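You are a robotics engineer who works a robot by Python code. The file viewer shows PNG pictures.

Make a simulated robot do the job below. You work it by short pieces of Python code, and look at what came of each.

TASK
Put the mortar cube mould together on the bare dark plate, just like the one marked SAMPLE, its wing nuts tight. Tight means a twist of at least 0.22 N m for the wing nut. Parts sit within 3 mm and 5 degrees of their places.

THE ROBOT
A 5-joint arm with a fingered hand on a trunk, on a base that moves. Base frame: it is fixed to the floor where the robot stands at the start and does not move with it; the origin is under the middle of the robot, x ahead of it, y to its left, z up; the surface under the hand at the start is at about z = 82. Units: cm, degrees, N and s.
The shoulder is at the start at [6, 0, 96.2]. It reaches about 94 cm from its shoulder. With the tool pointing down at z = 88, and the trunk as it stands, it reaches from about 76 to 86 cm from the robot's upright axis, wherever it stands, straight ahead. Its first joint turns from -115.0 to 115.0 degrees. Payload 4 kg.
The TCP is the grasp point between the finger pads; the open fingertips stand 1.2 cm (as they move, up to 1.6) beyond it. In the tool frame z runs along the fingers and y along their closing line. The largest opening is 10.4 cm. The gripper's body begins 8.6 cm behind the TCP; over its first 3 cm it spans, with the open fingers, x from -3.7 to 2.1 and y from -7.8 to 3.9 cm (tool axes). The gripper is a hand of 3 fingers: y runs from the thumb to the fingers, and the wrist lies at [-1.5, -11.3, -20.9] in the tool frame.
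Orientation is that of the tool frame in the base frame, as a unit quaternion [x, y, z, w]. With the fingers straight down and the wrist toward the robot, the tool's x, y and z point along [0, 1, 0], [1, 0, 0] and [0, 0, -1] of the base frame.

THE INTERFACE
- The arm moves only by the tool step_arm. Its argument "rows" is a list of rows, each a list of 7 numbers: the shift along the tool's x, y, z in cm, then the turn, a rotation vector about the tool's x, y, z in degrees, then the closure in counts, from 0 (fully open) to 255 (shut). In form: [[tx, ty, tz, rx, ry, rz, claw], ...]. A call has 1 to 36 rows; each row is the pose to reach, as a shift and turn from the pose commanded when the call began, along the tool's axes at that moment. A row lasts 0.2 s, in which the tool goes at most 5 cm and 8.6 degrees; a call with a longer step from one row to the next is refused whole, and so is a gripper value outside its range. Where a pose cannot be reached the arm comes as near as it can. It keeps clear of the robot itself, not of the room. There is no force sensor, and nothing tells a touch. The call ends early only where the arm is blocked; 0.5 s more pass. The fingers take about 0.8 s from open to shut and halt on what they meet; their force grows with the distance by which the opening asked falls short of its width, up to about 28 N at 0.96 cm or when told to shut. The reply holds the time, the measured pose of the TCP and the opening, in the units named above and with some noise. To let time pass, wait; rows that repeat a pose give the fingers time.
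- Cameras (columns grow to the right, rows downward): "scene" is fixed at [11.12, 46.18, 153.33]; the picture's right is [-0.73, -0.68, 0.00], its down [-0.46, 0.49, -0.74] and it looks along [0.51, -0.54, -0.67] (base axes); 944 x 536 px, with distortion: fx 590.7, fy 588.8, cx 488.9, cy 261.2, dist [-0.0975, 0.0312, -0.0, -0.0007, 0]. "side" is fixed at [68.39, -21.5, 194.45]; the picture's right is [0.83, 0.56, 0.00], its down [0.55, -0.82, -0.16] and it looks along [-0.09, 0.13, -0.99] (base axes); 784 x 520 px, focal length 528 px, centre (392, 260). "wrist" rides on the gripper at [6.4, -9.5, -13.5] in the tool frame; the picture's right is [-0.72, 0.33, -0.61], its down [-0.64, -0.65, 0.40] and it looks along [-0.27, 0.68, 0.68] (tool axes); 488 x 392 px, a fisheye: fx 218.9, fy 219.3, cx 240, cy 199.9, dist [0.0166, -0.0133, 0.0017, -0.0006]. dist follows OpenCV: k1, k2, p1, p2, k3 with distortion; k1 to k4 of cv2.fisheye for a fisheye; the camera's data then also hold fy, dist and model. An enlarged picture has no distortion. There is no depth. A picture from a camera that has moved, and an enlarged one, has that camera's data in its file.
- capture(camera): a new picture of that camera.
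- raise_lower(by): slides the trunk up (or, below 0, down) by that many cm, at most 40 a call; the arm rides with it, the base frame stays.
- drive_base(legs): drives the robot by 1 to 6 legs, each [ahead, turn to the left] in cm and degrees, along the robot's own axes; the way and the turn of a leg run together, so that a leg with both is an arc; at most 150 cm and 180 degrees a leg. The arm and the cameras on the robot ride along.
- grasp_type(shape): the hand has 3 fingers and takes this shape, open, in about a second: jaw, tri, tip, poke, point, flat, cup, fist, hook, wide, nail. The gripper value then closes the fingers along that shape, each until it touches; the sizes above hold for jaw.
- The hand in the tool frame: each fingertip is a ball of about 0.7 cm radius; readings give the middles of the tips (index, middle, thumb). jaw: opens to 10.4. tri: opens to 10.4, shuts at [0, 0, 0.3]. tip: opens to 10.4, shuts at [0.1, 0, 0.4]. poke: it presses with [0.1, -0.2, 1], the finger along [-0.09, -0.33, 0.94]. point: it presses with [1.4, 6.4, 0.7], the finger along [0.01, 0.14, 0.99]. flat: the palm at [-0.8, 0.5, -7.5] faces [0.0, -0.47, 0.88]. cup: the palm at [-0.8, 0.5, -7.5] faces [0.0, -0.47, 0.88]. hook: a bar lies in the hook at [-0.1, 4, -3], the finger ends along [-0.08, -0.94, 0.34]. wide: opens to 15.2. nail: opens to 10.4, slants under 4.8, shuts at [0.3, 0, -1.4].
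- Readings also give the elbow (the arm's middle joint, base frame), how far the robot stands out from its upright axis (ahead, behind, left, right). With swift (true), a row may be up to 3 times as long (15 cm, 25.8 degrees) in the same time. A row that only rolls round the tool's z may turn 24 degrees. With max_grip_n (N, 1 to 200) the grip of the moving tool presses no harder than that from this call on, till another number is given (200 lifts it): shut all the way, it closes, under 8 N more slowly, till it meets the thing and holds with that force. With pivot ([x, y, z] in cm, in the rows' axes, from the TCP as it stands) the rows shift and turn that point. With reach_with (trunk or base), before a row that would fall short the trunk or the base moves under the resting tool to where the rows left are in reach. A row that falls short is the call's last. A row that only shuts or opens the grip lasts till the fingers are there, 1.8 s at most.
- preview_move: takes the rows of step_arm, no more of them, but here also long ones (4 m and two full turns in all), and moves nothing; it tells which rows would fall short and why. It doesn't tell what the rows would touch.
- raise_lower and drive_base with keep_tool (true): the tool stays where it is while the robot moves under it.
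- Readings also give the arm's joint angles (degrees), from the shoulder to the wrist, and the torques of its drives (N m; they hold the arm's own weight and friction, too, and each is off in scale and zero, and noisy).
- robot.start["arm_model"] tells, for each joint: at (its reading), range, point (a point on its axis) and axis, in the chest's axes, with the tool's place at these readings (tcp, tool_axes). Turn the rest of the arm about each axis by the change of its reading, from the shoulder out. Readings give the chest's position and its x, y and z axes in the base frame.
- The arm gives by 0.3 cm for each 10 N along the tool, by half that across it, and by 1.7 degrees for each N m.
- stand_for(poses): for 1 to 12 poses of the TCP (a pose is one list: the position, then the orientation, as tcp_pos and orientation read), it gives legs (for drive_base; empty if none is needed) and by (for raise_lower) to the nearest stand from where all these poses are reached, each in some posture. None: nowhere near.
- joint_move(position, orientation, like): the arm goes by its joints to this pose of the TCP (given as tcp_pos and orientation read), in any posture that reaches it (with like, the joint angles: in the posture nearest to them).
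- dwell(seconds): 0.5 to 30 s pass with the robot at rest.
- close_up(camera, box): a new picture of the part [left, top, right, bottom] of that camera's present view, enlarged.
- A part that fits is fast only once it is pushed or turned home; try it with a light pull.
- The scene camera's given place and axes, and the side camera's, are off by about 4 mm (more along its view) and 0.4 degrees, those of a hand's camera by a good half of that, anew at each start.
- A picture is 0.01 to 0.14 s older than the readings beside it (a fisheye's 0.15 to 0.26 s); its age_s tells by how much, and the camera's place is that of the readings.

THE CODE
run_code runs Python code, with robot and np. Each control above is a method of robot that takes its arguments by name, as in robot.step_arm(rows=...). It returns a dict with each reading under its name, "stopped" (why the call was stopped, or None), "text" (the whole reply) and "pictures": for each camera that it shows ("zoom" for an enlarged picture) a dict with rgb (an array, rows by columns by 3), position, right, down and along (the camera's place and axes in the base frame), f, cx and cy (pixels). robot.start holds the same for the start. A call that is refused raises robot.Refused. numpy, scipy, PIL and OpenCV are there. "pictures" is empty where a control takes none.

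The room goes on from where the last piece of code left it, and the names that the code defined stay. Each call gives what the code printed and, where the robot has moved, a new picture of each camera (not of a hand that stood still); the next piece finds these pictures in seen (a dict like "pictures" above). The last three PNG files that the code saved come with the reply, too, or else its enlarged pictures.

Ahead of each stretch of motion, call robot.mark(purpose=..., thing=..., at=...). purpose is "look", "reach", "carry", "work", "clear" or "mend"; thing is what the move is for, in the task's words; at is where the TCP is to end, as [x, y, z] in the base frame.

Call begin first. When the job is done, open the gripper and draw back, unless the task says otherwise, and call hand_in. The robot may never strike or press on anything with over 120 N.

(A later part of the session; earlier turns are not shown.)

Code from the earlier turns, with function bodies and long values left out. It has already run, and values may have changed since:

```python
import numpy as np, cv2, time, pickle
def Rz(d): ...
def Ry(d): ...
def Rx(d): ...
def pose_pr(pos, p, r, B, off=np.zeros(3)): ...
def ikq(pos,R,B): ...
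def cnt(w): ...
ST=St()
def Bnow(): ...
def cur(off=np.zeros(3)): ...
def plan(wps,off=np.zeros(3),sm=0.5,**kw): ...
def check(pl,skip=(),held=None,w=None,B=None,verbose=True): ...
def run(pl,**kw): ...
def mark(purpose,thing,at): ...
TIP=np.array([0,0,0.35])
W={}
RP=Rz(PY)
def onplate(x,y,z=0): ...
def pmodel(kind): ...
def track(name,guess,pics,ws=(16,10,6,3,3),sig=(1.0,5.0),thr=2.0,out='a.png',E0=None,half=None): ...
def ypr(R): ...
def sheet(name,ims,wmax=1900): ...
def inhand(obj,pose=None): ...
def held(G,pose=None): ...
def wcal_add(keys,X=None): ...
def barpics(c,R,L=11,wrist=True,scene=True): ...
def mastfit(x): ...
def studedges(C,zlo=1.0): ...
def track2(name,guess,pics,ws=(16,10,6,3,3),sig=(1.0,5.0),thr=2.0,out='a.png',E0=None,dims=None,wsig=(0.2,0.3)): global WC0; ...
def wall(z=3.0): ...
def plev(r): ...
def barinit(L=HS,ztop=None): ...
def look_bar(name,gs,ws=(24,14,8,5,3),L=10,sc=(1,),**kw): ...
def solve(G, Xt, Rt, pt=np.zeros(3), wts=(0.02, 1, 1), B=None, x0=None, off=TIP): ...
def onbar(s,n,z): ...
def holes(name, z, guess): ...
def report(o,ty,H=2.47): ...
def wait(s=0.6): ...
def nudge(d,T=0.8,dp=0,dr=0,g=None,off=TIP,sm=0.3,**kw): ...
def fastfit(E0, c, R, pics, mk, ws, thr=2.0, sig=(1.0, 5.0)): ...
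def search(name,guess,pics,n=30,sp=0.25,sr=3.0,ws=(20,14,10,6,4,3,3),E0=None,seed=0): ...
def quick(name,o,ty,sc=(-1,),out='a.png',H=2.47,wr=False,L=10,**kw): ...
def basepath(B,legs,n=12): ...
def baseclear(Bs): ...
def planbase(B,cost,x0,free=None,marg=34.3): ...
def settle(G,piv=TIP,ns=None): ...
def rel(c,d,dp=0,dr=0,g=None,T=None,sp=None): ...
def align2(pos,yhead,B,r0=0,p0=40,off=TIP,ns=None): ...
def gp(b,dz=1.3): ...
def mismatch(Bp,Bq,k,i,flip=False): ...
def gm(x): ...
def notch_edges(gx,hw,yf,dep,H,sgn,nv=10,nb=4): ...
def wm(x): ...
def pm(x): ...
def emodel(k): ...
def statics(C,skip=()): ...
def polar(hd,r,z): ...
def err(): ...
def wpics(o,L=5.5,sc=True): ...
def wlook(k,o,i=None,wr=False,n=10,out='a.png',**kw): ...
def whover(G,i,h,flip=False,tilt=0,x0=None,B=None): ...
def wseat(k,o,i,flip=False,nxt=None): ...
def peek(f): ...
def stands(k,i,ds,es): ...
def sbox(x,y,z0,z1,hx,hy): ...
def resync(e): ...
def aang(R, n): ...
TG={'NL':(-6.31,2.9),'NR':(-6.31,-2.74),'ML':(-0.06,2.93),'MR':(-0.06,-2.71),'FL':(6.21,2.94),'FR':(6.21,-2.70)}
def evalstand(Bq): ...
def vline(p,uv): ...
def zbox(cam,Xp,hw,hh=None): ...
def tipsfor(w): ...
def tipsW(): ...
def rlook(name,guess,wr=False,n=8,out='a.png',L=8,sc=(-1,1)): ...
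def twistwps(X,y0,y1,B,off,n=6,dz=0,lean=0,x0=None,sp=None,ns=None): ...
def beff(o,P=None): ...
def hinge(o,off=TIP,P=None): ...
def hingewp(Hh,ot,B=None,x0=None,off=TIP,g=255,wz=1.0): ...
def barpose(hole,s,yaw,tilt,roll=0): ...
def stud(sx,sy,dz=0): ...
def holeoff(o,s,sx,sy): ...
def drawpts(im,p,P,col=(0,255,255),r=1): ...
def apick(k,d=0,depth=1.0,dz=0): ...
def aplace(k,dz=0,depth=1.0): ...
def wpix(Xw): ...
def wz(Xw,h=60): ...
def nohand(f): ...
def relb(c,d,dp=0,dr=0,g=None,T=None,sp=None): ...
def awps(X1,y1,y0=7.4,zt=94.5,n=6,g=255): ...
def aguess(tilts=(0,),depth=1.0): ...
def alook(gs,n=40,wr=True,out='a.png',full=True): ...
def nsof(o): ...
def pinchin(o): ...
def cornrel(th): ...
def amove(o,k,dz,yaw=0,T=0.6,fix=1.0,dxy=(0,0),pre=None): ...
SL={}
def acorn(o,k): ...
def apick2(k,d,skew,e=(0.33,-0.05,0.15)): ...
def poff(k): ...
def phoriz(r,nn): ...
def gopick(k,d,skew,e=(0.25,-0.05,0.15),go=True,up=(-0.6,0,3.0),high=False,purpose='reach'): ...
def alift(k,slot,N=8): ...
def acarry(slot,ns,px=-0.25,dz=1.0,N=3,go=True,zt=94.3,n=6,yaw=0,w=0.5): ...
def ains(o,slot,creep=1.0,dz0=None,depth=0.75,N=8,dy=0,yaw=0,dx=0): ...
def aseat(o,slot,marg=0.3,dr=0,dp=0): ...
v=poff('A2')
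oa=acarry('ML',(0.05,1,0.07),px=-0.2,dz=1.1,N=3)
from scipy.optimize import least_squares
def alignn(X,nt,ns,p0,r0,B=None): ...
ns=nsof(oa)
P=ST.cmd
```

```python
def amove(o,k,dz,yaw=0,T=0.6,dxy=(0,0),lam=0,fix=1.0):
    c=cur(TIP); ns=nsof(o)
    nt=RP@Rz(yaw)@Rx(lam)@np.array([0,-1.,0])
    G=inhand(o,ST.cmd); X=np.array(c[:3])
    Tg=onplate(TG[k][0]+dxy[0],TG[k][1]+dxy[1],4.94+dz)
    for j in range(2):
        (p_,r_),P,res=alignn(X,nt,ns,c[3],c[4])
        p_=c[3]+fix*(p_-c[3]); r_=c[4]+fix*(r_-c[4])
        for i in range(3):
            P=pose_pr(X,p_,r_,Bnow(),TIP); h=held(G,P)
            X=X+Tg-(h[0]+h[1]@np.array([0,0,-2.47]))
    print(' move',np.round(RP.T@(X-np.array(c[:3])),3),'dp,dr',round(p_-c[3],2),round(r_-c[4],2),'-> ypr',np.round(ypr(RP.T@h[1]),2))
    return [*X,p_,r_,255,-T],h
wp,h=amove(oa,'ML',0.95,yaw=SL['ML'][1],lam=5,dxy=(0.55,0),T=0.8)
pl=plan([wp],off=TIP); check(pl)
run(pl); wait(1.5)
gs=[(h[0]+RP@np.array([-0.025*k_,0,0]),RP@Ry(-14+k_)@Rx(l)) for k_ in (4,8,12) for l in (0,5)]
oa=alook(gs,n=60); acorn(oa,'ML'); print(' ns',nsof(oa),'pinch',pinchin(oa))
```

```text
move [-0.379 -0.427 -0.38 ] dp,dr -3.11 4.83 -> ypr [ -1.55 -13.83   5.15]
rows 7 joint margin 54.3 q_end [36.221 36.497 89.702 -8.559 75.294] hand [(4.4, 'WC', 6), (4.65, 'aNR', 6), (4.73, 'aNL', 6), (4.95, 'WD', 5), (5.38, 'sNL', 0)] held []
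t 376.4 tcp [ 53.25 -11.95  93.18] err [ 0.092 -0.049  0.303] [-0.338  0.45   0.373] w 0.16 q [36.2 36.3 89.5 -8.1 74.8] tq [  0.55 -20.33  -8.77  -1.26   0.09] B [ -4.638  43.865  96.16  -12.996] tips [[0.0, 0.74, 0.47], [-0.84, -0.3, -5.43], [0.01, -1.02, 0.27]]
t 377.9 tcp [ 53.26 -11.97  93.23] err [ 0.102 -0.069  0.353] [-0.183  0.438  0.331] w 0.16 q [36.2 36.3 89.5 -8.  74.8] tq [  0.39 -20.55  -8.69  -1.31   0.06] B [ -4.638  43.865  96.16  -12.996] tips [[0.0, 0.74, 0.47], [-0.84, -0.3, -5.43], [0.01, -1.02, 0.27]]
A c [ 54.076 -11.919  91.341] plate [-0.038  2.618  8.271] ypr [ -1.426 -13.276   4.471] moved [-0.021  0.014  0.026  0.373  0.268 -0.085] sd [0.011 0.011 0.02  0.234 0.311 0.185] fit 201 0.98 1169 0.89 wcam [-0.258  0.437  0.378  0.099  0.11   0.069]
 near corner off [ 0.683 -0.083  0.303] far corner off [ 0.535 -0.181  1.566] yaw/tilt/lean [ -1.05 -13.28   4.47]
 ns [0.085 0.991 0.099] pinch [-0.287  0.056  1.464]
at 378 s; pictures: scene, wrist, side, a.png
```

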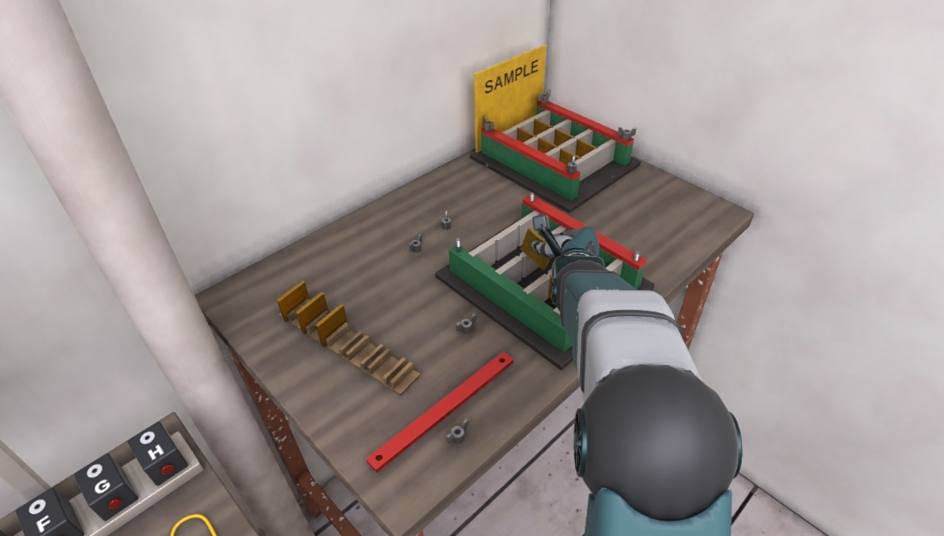

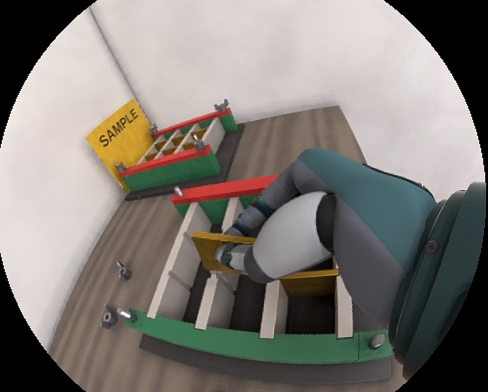

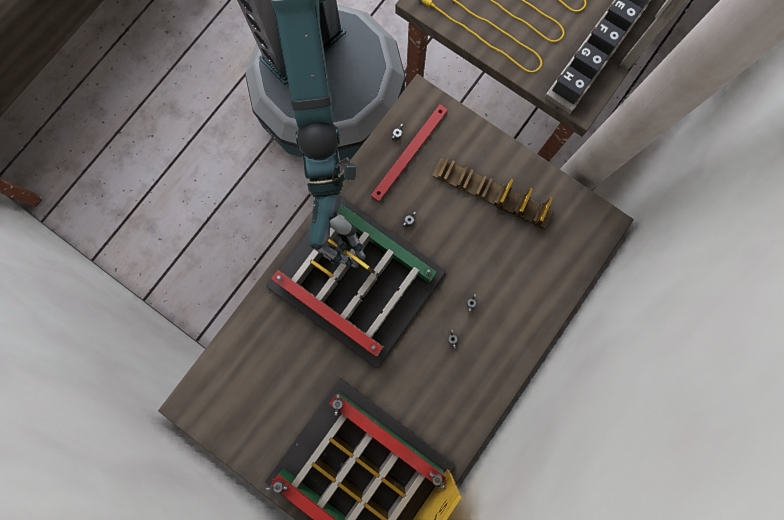

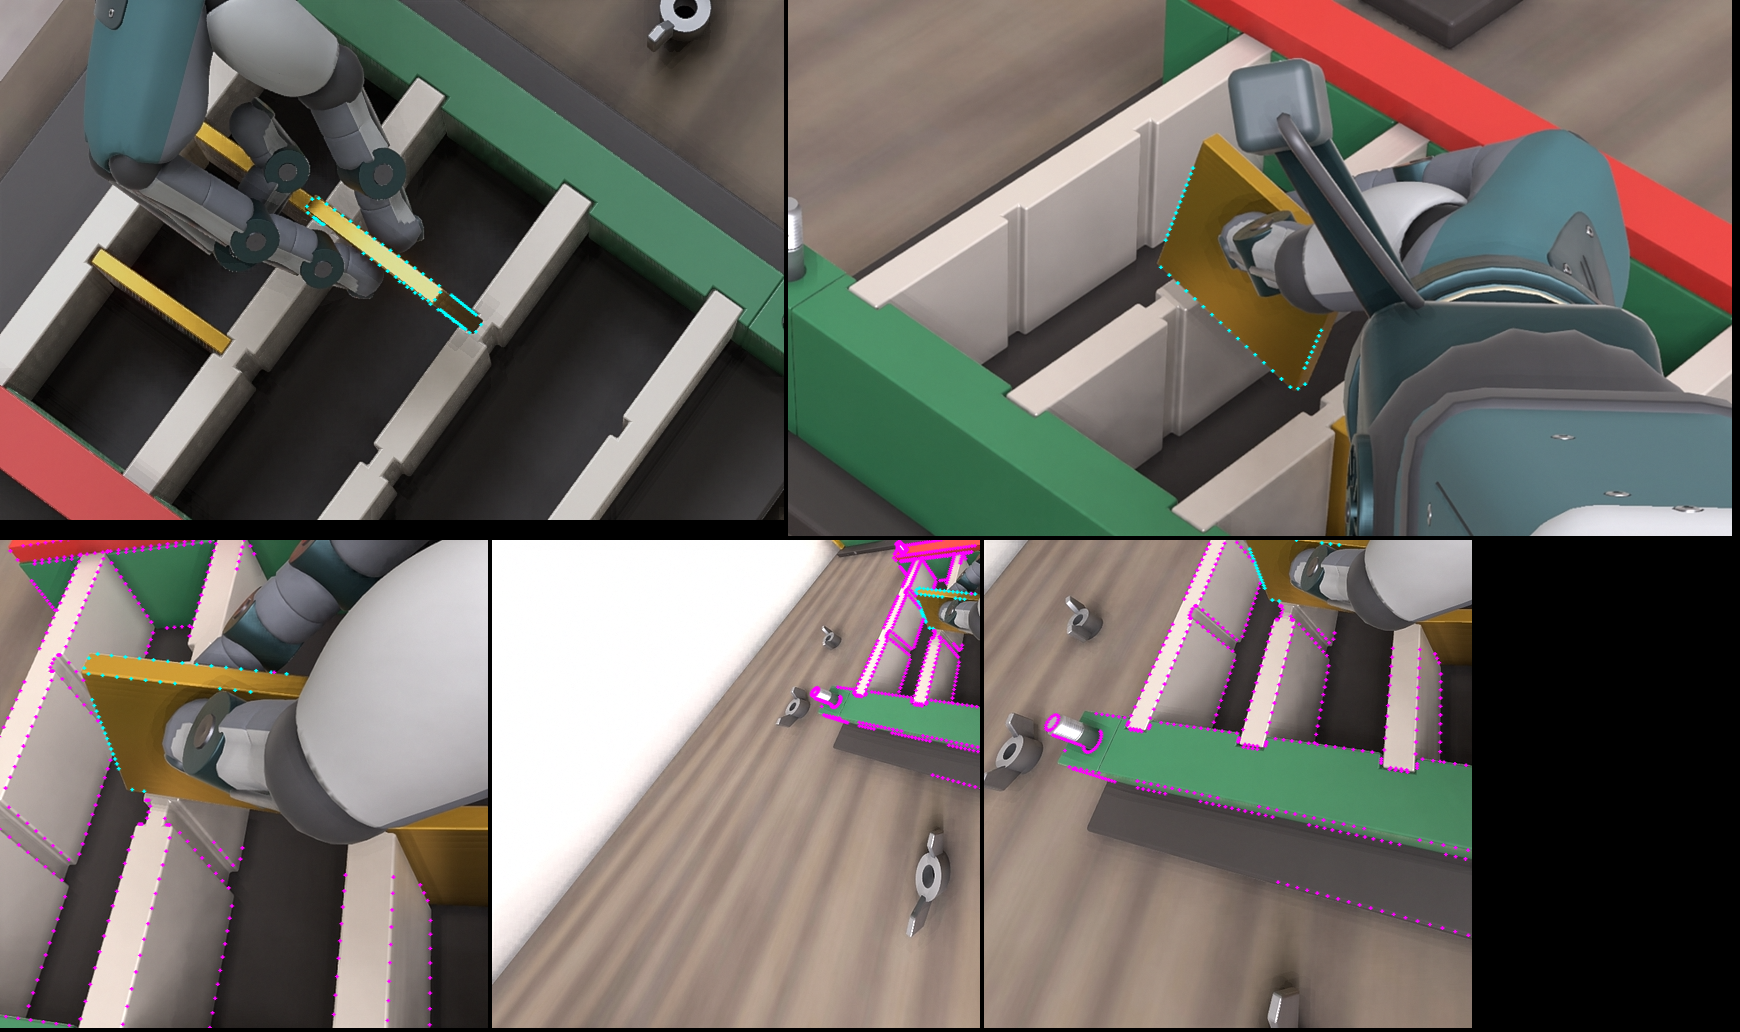

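```python
def alevel(o,slot,xc=-0.38,over=0.0,dz=0.4,dy=0.0,N=None):
    c=cur(TIP); pvv=pinchin(o); m,yw,_=SL[slot]; R=RP@Rz(yw)
    th0=ypr(R.T@o[1])[1]; s=-1 if th0<0 else 1
    cs=acorn(o,slot); q=cs[0] if s<0 else cs[1]
    ym=(cs[0][1]+cs[1][1])/2
    cr=lambda th: Ry(th)@(np.array([s*2.75,0,-2.47])-np.array([pvv[0],0,pvv[2]]))
    base=np.array([-s*xc-q[0],-ym+dy,-q[2]-0.06])
    wps=[rel(c,base+[0,0,max(0.15,-base[2]-0.2)],T=0.5),rel(c,base,T=0.3)]
    n=max(2,int(abs(th0)/6+0.5))
    for i in range(1,n+1):
        th=th0+(-s*over-th0)*i/n
        d=base-cr(th)+cr(th0)+np.array([0,0,0.04*i/n]); wps.append(rel(c,d,T=0.35))
    wps.append(rel(c,d+[0,0,dz*0.7],T=0.3)); d2=d+[s*xc,0,dz]; wps.append(rel(c,d2,T=0.4))
    pl=plan(wps,off=TIP,sm=0.25); check(pl)
    run(pl,**({} if N is None else {'max_grip_n':N})); wait(0.5)
    lam=ypr(R.T@o[1])[2]
    T=onplate(m[0],m[1],4.94+dz)
    gs=[(T+R@Ry(t)@Rx(lam)@np.array([0,0,2.47])+R@np.array([-0.07*t,0,0]),R@Ry(t)@Rx(lam)) for t in (0,-4,4,-8,8)]
    o=alook(gs,n=60); acorn(o,slot); print(' ns',nsof(o),'pinch',pinchin(o))
    return o
oa=alevel(oa,'ML')
```

```text
near corner off [ 0.683 -0.083  0.303] far corner off [ 0.535 -0.181  1.566] yaw/tilt/lean [ -1.05 -13.28   4.47]
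rows 13 joint margin 53.5 q_end [35.994 37.002 89.527 -8.89  75.294] hand [(3.65, 'WC', 7), (4.02, 'aNL', 7), (4.03, 'aNR', 8), (4.42, 'WD', 8), (4.72, 'sNL', 6)] held []
t 380.7 tcp [ 53.46 -11.79  92.68] err [ 0.01  -0.008  0.186] [-0.142  0.426  0.26 ] w 0.16 q [36.  36.7 89.5 -8.3 74.8] tq [  0.13 -20.57  -8.83  -1.27   0.09] B [ -4.638  43.865  96.16  -12.996] tips [[0.0, 0.74, 0.47], [-0.84, -0.3, -5.43], [0.01, -1.02, 0.27]]
t 381.2 tcp [ 53.46 -11.8   92.69] err [ 0.01  -0.018  0.196] [-0.199  0.426  0.359] w 0.16 q [36.  36.7 89.5 -8.3 74.8] tq [  0.46 -20.7   -8.47  -1.33   0.07] B [ -4.638  43.865  96.16  -12.996] tips [[0.0, 0.74, 0.47], [-0.84, -0.3, -5.43], [0.01, -1.02, 0.27]]
A c [ 54.067 -11.743  90.785] plate [-0.054  2.793  7.715] ypr [-0.312 -4.064  4.145] moved [-0.01   0.014  0.052  0.615  0.321 -0.183] sd [0.011 0.009 0.016 0.213 0.287 0.167] fit 197 0.98 1090 0.92 wcam [-0.18   0.335  0.162  0.1    0.133  0.034]
 near corner off [0.204 0.037 0.123] far corner off [0.19  0.043 0.513] yaw/tilt/lean [ 0.07 -4.06  4.15]
 ns [0.09  0.991 0.099] pinch [-0.204  0.024  1.553]
at 381 s; pictures: scene, wrist, side, a.png
```

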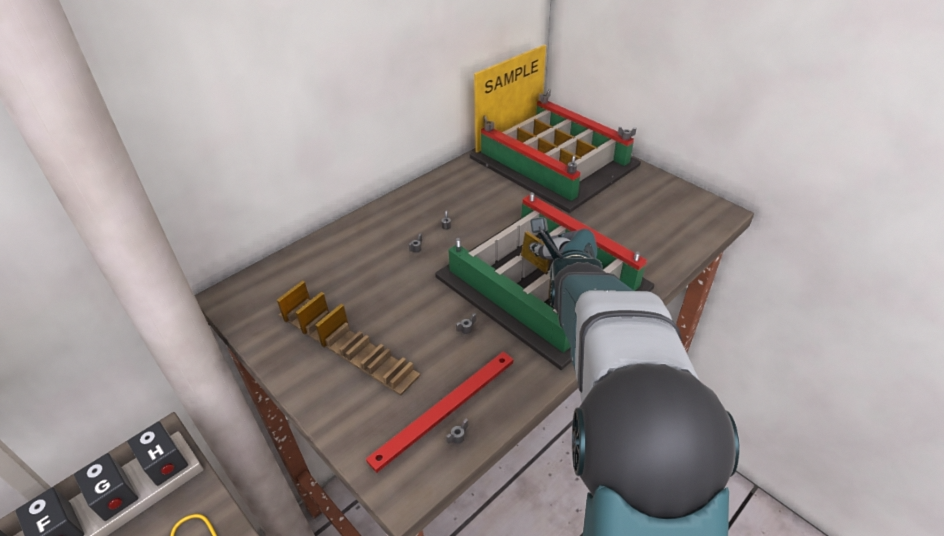

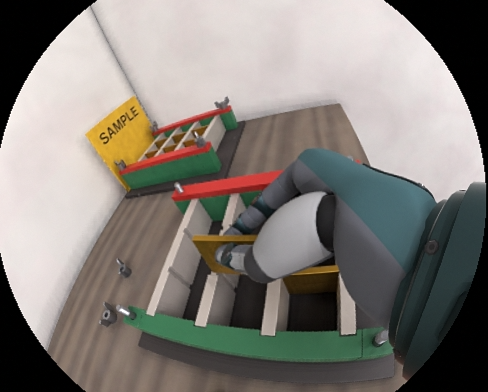

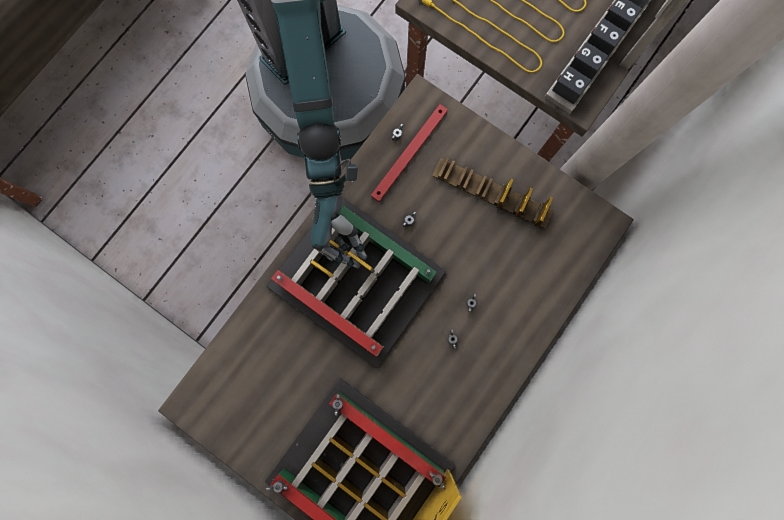

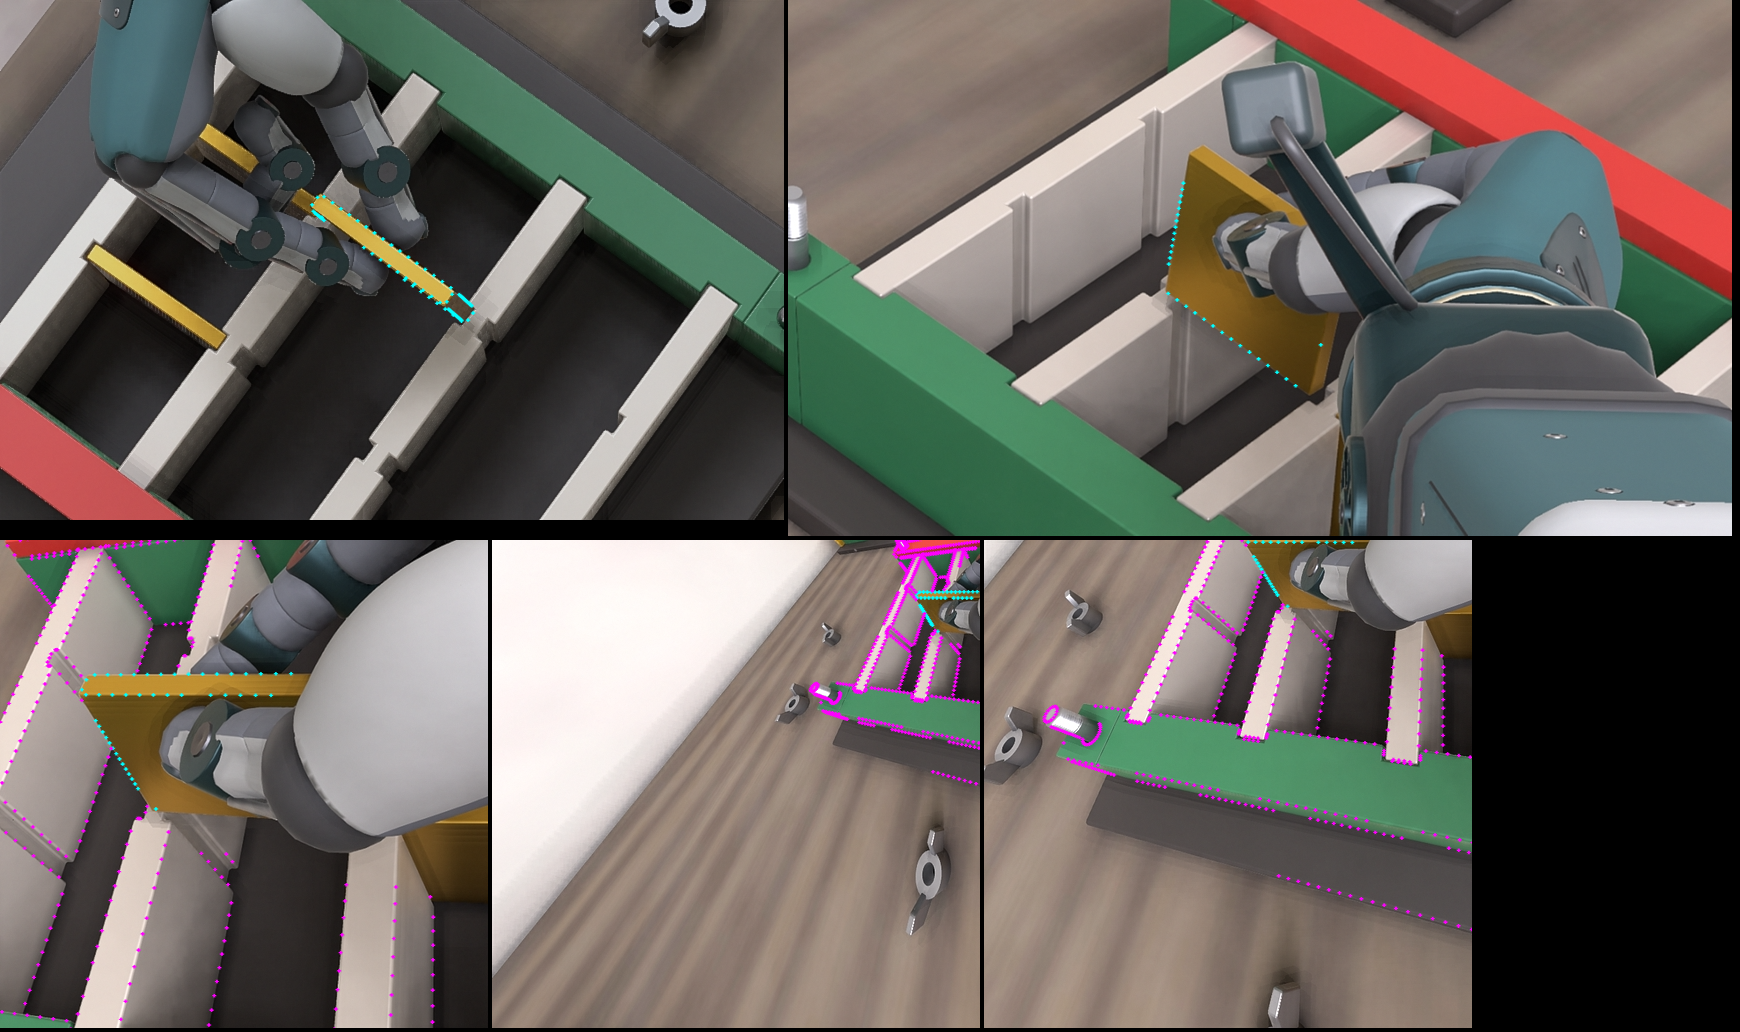

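```python
def ains2(o,slot,depth=0.75,N=None,dx=0,dy=0):
    c=cur(TIP); m,yw,_=SL[slot]; R=RP@Rz(yw)
    cs=acorn(o,slot); q=(cs[0]+cs[1])/2; _,th,lam=ypr(R.T@o[1])
    t=np.tan(np.radians(th)); l=np.tan(np.radians(lam)); e=abs(cs[0][2]-cs[1][2])/2
    z1=max(q[2],e+0.12) if q[2]<e+0.3 else e+0.2
    d1=np.array([z1*t-q[0]+dx,0.15*l-q[1]+dy,z1-q[2]]); D=z1+depth
    d2=d1+np.array([-D*t,0.4*depth*l,-D]); print(' d1',np.round(d1,2),'d2',np.round(d2,2))
    pl=plan([rel(c,d1,T=0.5),rel(c,d2,T=0.9)],off=TIP,sm=0.2); check(pl)
    run(pl,**({} if N is None else {'max_grip_n':N})); wait(0.5)
    c1=o[0]+RP@d2
    o=alook([(c1,o[1]),(c1+[0,0,0.6],R@Rx(lam)),(c1+[0,0,0.4],o[1]@Ry(6)),(c1+[0,0,0.4],o[1]@Ry(-6))],n=60)
    acorn(o,slot); print(' ns',nsof(o),'pinch',pinchin(o))
    return o
oa=ains2(oa,'ML')
```

```text
near corner off [0.204 0.037 0.123] far corner off [0.19  0.043 0.513] yaw/tilt/lean [ 0.07 -4.06  4.15]
 d1 [-0.22 -0.03  0.  ] d2 [-0.14 -0.01 -1.07]
rows 8 joint margin 54.8 q_end [ 36.077  37.808  90.105 -10.273  75.294] hand [(3.12, 'WC', 7), (3.28, 'aNL', 7), (3.33, 'aNR', 7), (3.7, 'WD', 7)] held []
t 383.1 tcp [ 53.26 -11.87  91.66] err [-0.046 -0.086  0.234] [-0.24   0.438  0.286] w 0.16 q [36.1 37.5 89.9 -9.6 74.8] tq [  0.34 -20.58  -8.64  -1.42   0.11] B [ -4.638  43.865  96.16  -12.996] tips [[0.0, 0.74, 0.47], [-0.84, -0.3, -5.43], [0.01, -1.02, 0.27]]
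t 383.6 tcp [ 53.26 -11.87  91.69] err [-0.046 -0.086  0.264] [-0.24   0.438  0.286] w 0.16 q [36.1 37.5 89.9 -9.6 74.8] tq [  0.34 -21.3   -8.41  -1.34   0.1 ] B [ -4.638  43.865  96.16  -12.996] tips [[0.0, 0.74, 0.47], [-0.84, -0.3, -5.43], [0.01, -1.02, 0.27]]
A c [ 53.927 -11.795  89.79 ] plate [-0.192  2.735  6.72 ] ypr [-0.3   -3.739  3.652] moved [ 0.02  -0.031 -0.093 -1.036 -0.605  0.276] sd [0.013 0.011 0.017 0.222 0.337 0.183] fit 199 0.96 1088 0.92 wcam [-0.3    0.339  0.315 -0.03   0.1   -0.013]
 near corner off [ 0.051 -0.043 -0.859] far corner off [ 0.039 -0.036 -0.501] yaw/tilt/lean [ 0.08 -3.74  3.65]
 ns [0.097 0.991 0.096] pinch [-0.224  0.055  1.477]
at 384 s; pictures: scene, wrist, side, a.png
```

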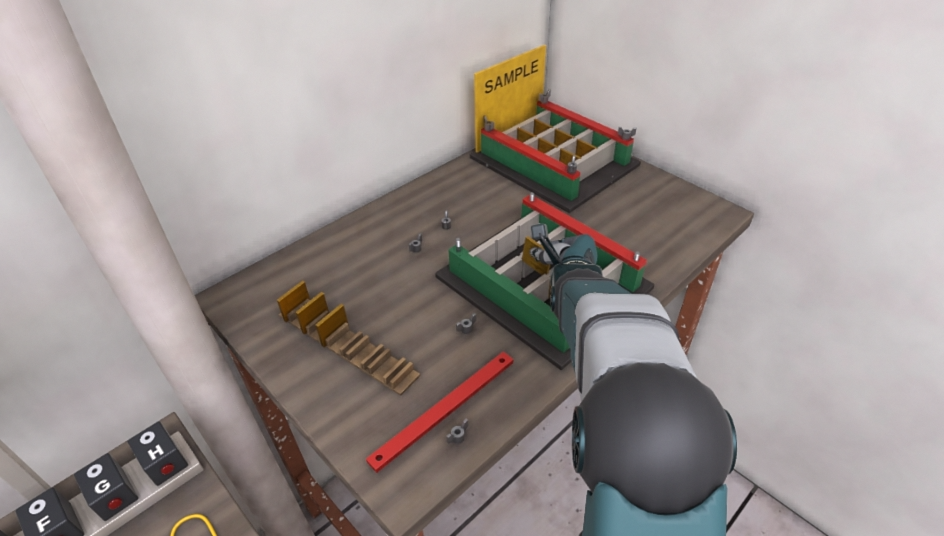

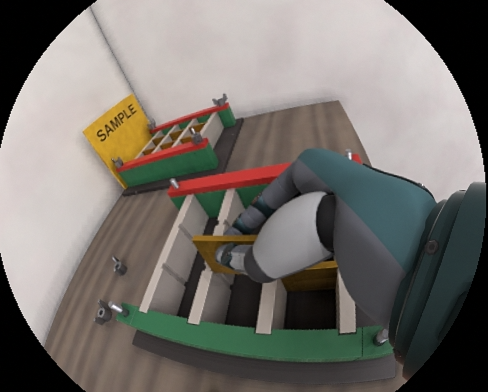

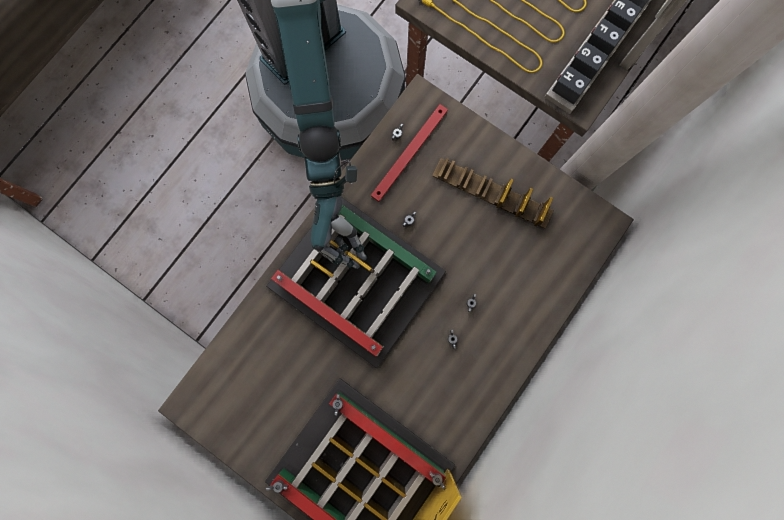

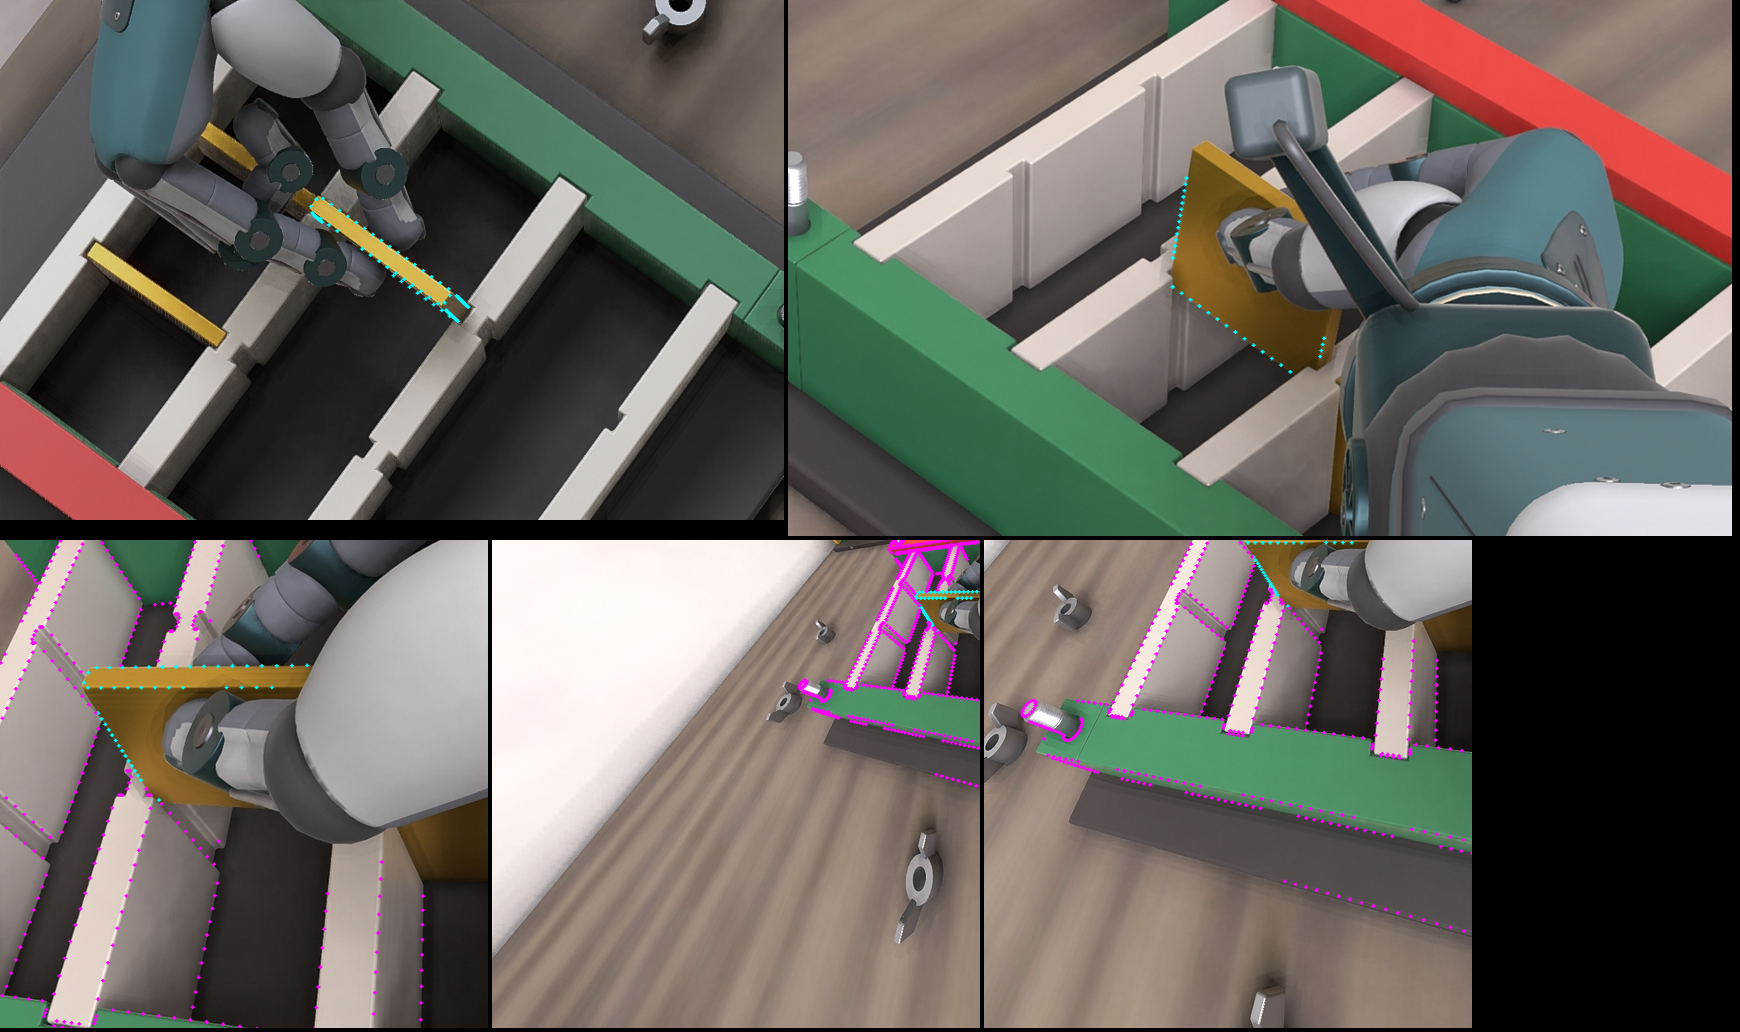

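```python
oa=aseat(oa,'ML',dp=-3.5,dr=-9)
```

```text
seat move [ 0.21  0.29 -4.23] release height 0.75 [(0.31, 'WC'), (0.36, 'aNL'), (1.16, 'aNR')]
t 386.1 tcp [ 53.61 -11.45  88.08] err [0.053 0.067 0.096] [-0.09   0.271  0.2  ] w 0.02 q [35.8 40.4 88.1 -7.3 66. ] tq [  0.43 -21.02  -8.28  -1.34   0.13] B [ -4.638  43.865  96.16  -12.996] tips [[0.0, 0.74, 0.47], [-0.82, -0.33, -5.49], [0.01, -1.02, 0.27]]
t 387.4 tcp [ 53.6  -11.44  88.13] err [0.043 0.077 0.146] [-0.041  0.22   0.091] w 1.86 q [35.8 40.4 88.1 -7.3 66. ] tq [  0.46 -20.12  -7.65  -1.01   0.05] B [ -4.639  43.865  96.16  -12.996] tips [[0.01, 1.66, 0.35], [-0.86, -0.48, -4.79], [0.0, -1.86, 0.25]]
A c [ 53.891 -11.588  85.514] plate [-0.237  2.94   2.444] ypr [ 0.174  0.179 -0.057] moved [ 0.065 -0.014  0.148  0.076  0.099  0.071] sd [0.014 0.007 0.013 0.145 0.408 0.219] fit 154 0.97 899 0.91 wcam [-0.026  0.31   0.271 -0.048 -0.139 -0.014]
 near corner off [-0.169 -0.021 -4.958] far corner off [-0.169  0.032 -4.975] yaw/tilt/lean [ 0.55  0.18 -0.06]
 top edge z above walls -0.026197884611238287
at 387 s; pictures: scene, wrist, side, a.png
```

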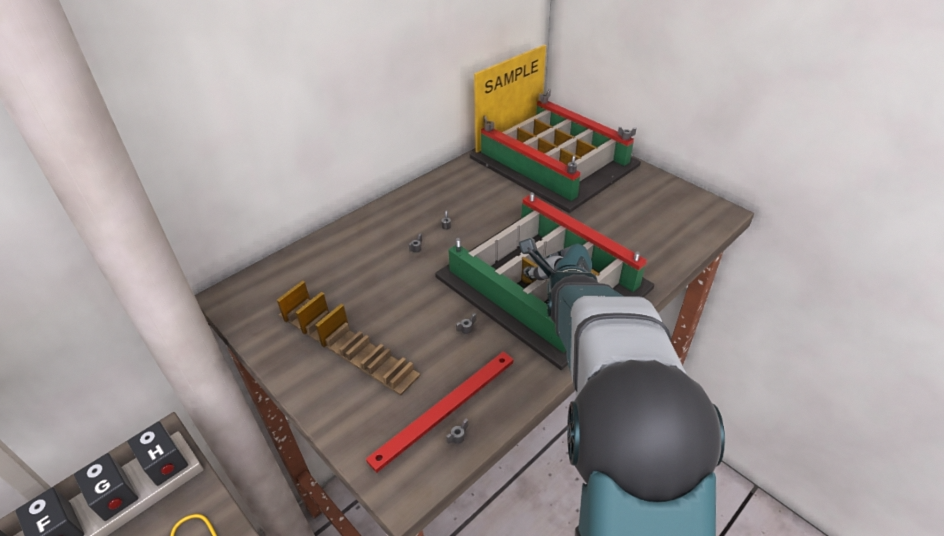

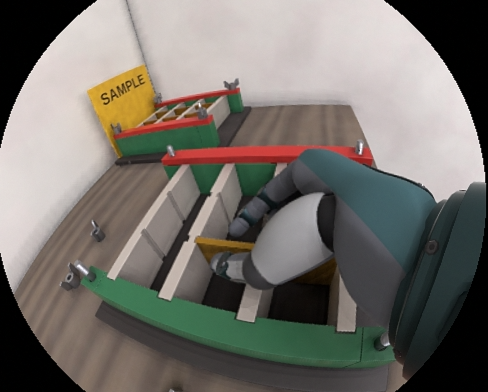

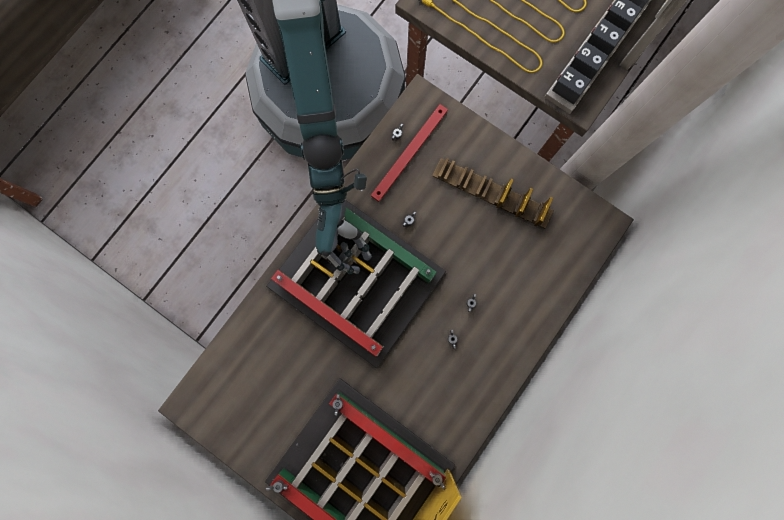

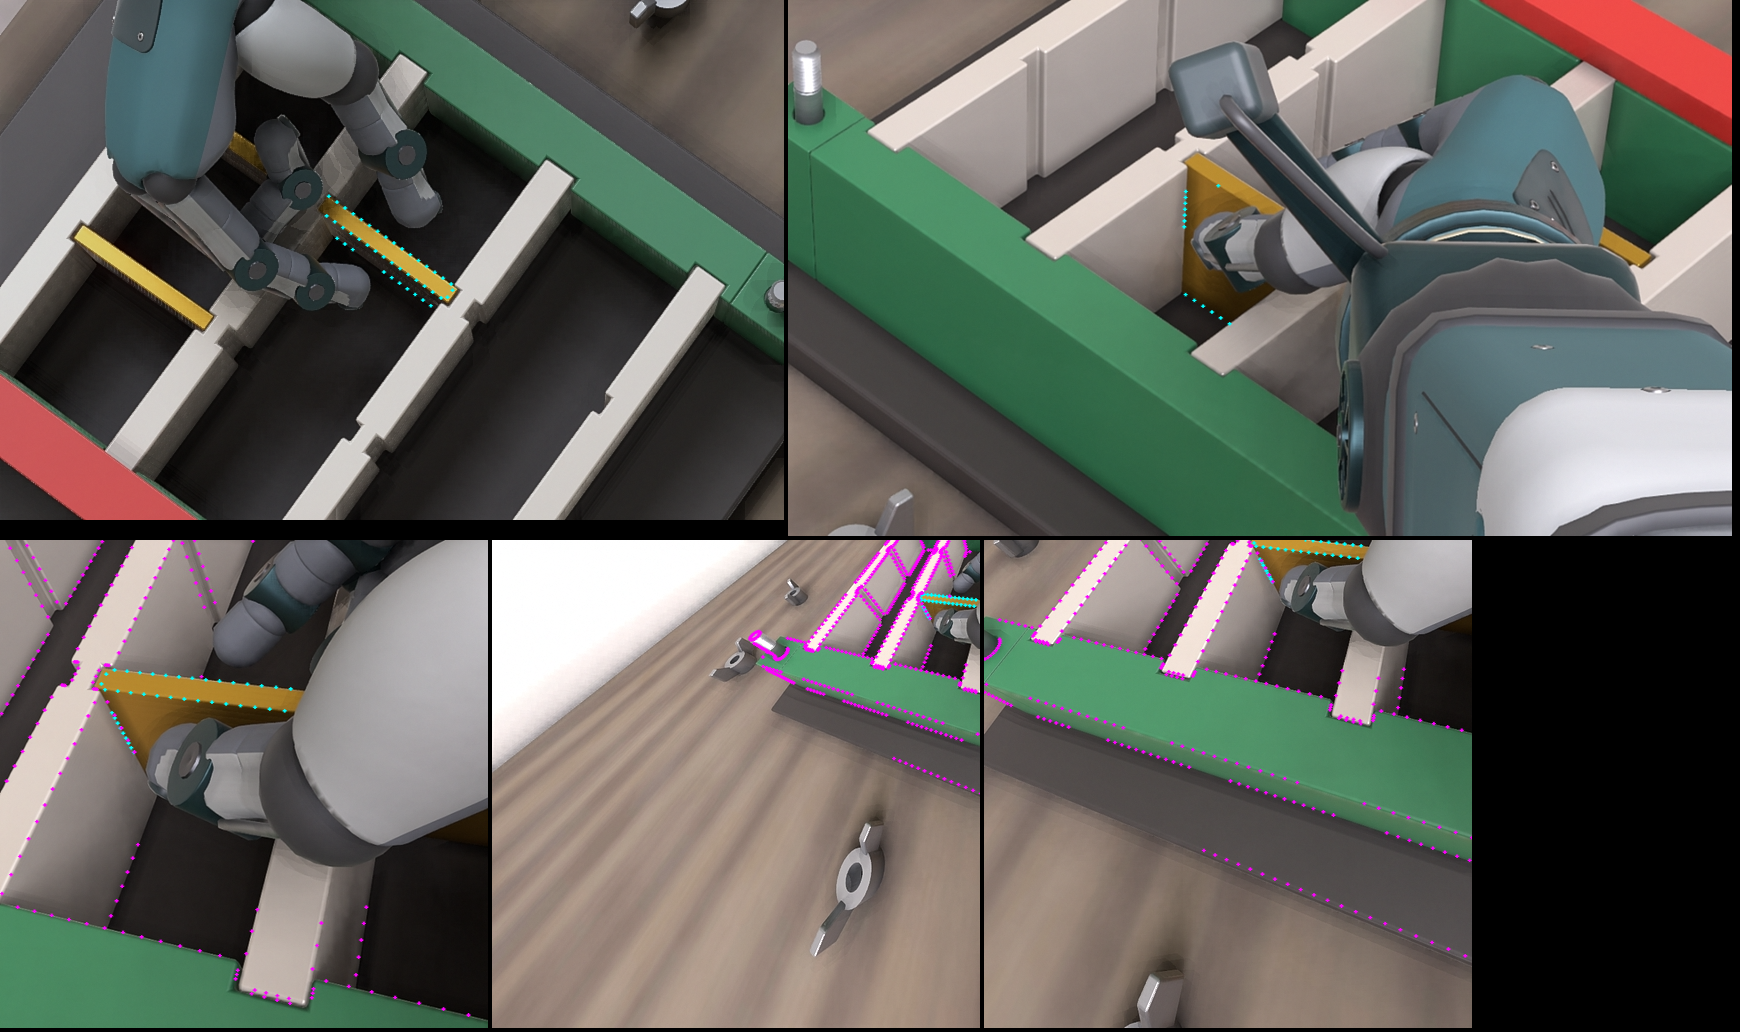

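```python
def gopick2(k,d=-0.58,zp=1.55,skew=0.5,e=(0.2,-0.15,0.0),up=(-0.6,0,3.0),pre=None):
    X,pr,P=apick2(k,d,skew,e)
    c=cur(TIP); g2=cnt(2.2); m=(np.array(c[:3])+X)/2
    wps=[rel(c,(-0.2,0,1.0),sp=0.5), rel(c,(up[0],0.5,max(up[2],91.5-c[2])))] if pre is None else pre
    wps+=[[m[0],m[1],94.0,(c[3]+pr[0])/2-6,(c[4]+pr[1])/2,g2],
         [X[0]-0.5,X[1]-0.8,X[2]+4.6,pr[0],pr[1],g2],[X[0],X[1],X[2]+2.0,pr[0],pr[1],g2,0.6]]
    pl=plan(wps,off=TIP,om=40); check(pl)
    mark('reach','amber divider',list(X)); run(pl)
    v=poff(k); R0=W[k][1]; dd=R0@(np.array([d,0,zp])-v); c=cur(TIP)
    pl=plan([relb(c,dd*[0.9,0.9,0.4],T=0.3),relb(c,dd,T=0.5)],off=TIP); check(pl)
    run(pl); return poff(k)
v=gopick2('A3')
if abs(v[0]+0.58)<0.13 and abs(v[1])<0.3:
    g,ok=alift('A3','MR'); print(ok)
```

```text
rows 21 joint margin 52.7 q_end [  6.159  44.082  67.148  26.265 -34.714] hand [(0.58, 'aML', 0), (0.77, 'WC', 0), (0.79, 'aNL', 0), (0.98, 'A3', 20), (1.47, 'aNR', 0)] held []
t 392.0 tcp [70.62 17.68 88.79] err [-0.083  0.134  0.095] [-0.211  0.432  0.527] w 2.05 q [  6.1  43.8  67.3  26.8 -35.2] tq [  0.36 -21.05  -8.31  -0.8    0.12] B [ -4.639  43.865  96.16  -12.996] tips [[-0.05, 1.83, 0.42], [-0.94, -0.32, -4.71], [0.0, -1.9, 0.4]]
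 pinch (reading) in divider frame [-0.623 -0.014  3.512]
rows 7 joint margin 62.1 q_end [  6.132  45.07   68.681  23.744 -34.714] hand [(0.4, 'A4', 6), (0.67, 'A3', 6), (1.77, 'rack', 6), (3.77, 'table', 6), (5.17, 'A5', 1)] held []
t 393.7 tcp [70.61 17.66 86.66] err [-0.035  0.057 -0.074] [-0.135  0.485  0.327] w 2.05 q [  6.1  44.7  69.1  24.1 -35.2] tq [  0.65 -21.45  -8.47  -0.68   0.1 ] B [ -4.639  43.866  96.16  -12.996] tips [[-0.05, 1.83, 0.42], [-0.94, -0.32, -4.71], [0.0, -1.9, 0.4]]
 pinch (reading) in divider frame [-0.663 -0.039  1.382]
t 395.2 tcp [70.61 17.65 86.61] err [-0.035  0.047 -0.124] [-0.135  0.485  0.327] w 0.14 q [  6.1  44.8  69.1  24.  -35.2] tq [  0.4  -22.23  -8.9   -0.92   0.09] B [ -4.638  43.866  96.16  -12.996] tips [[0.08, 0.9, 0.39], [-0.92, -0.38, -5.24], [0.01, -0.71, 0.33]]
t 397.1 tcp [70.54 17.74 89.79] err [-0.105  0.137  0.156] [-0.135  0.485  0.327] w 0.1 q [  6.1  43.1  67.   27.8 -35.2] tq [  0.41 -22.81  -9.03  -0.84   0.1 ] B [ -4.638  43.866  96.16  -12.996] tips [[0.08, 0.9, 0.39], [-0.86, -0.26, -5.99], [0.01, -0.78, 0.36]]
[ 0.089 -0.133  3.103] [98.513  1.174  4.164] ns [0.036 0.997 0.064] pinch [-0.575  0.042  1.279]
True
at 397 s; pictures: scene, wrist, side, a.png
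```

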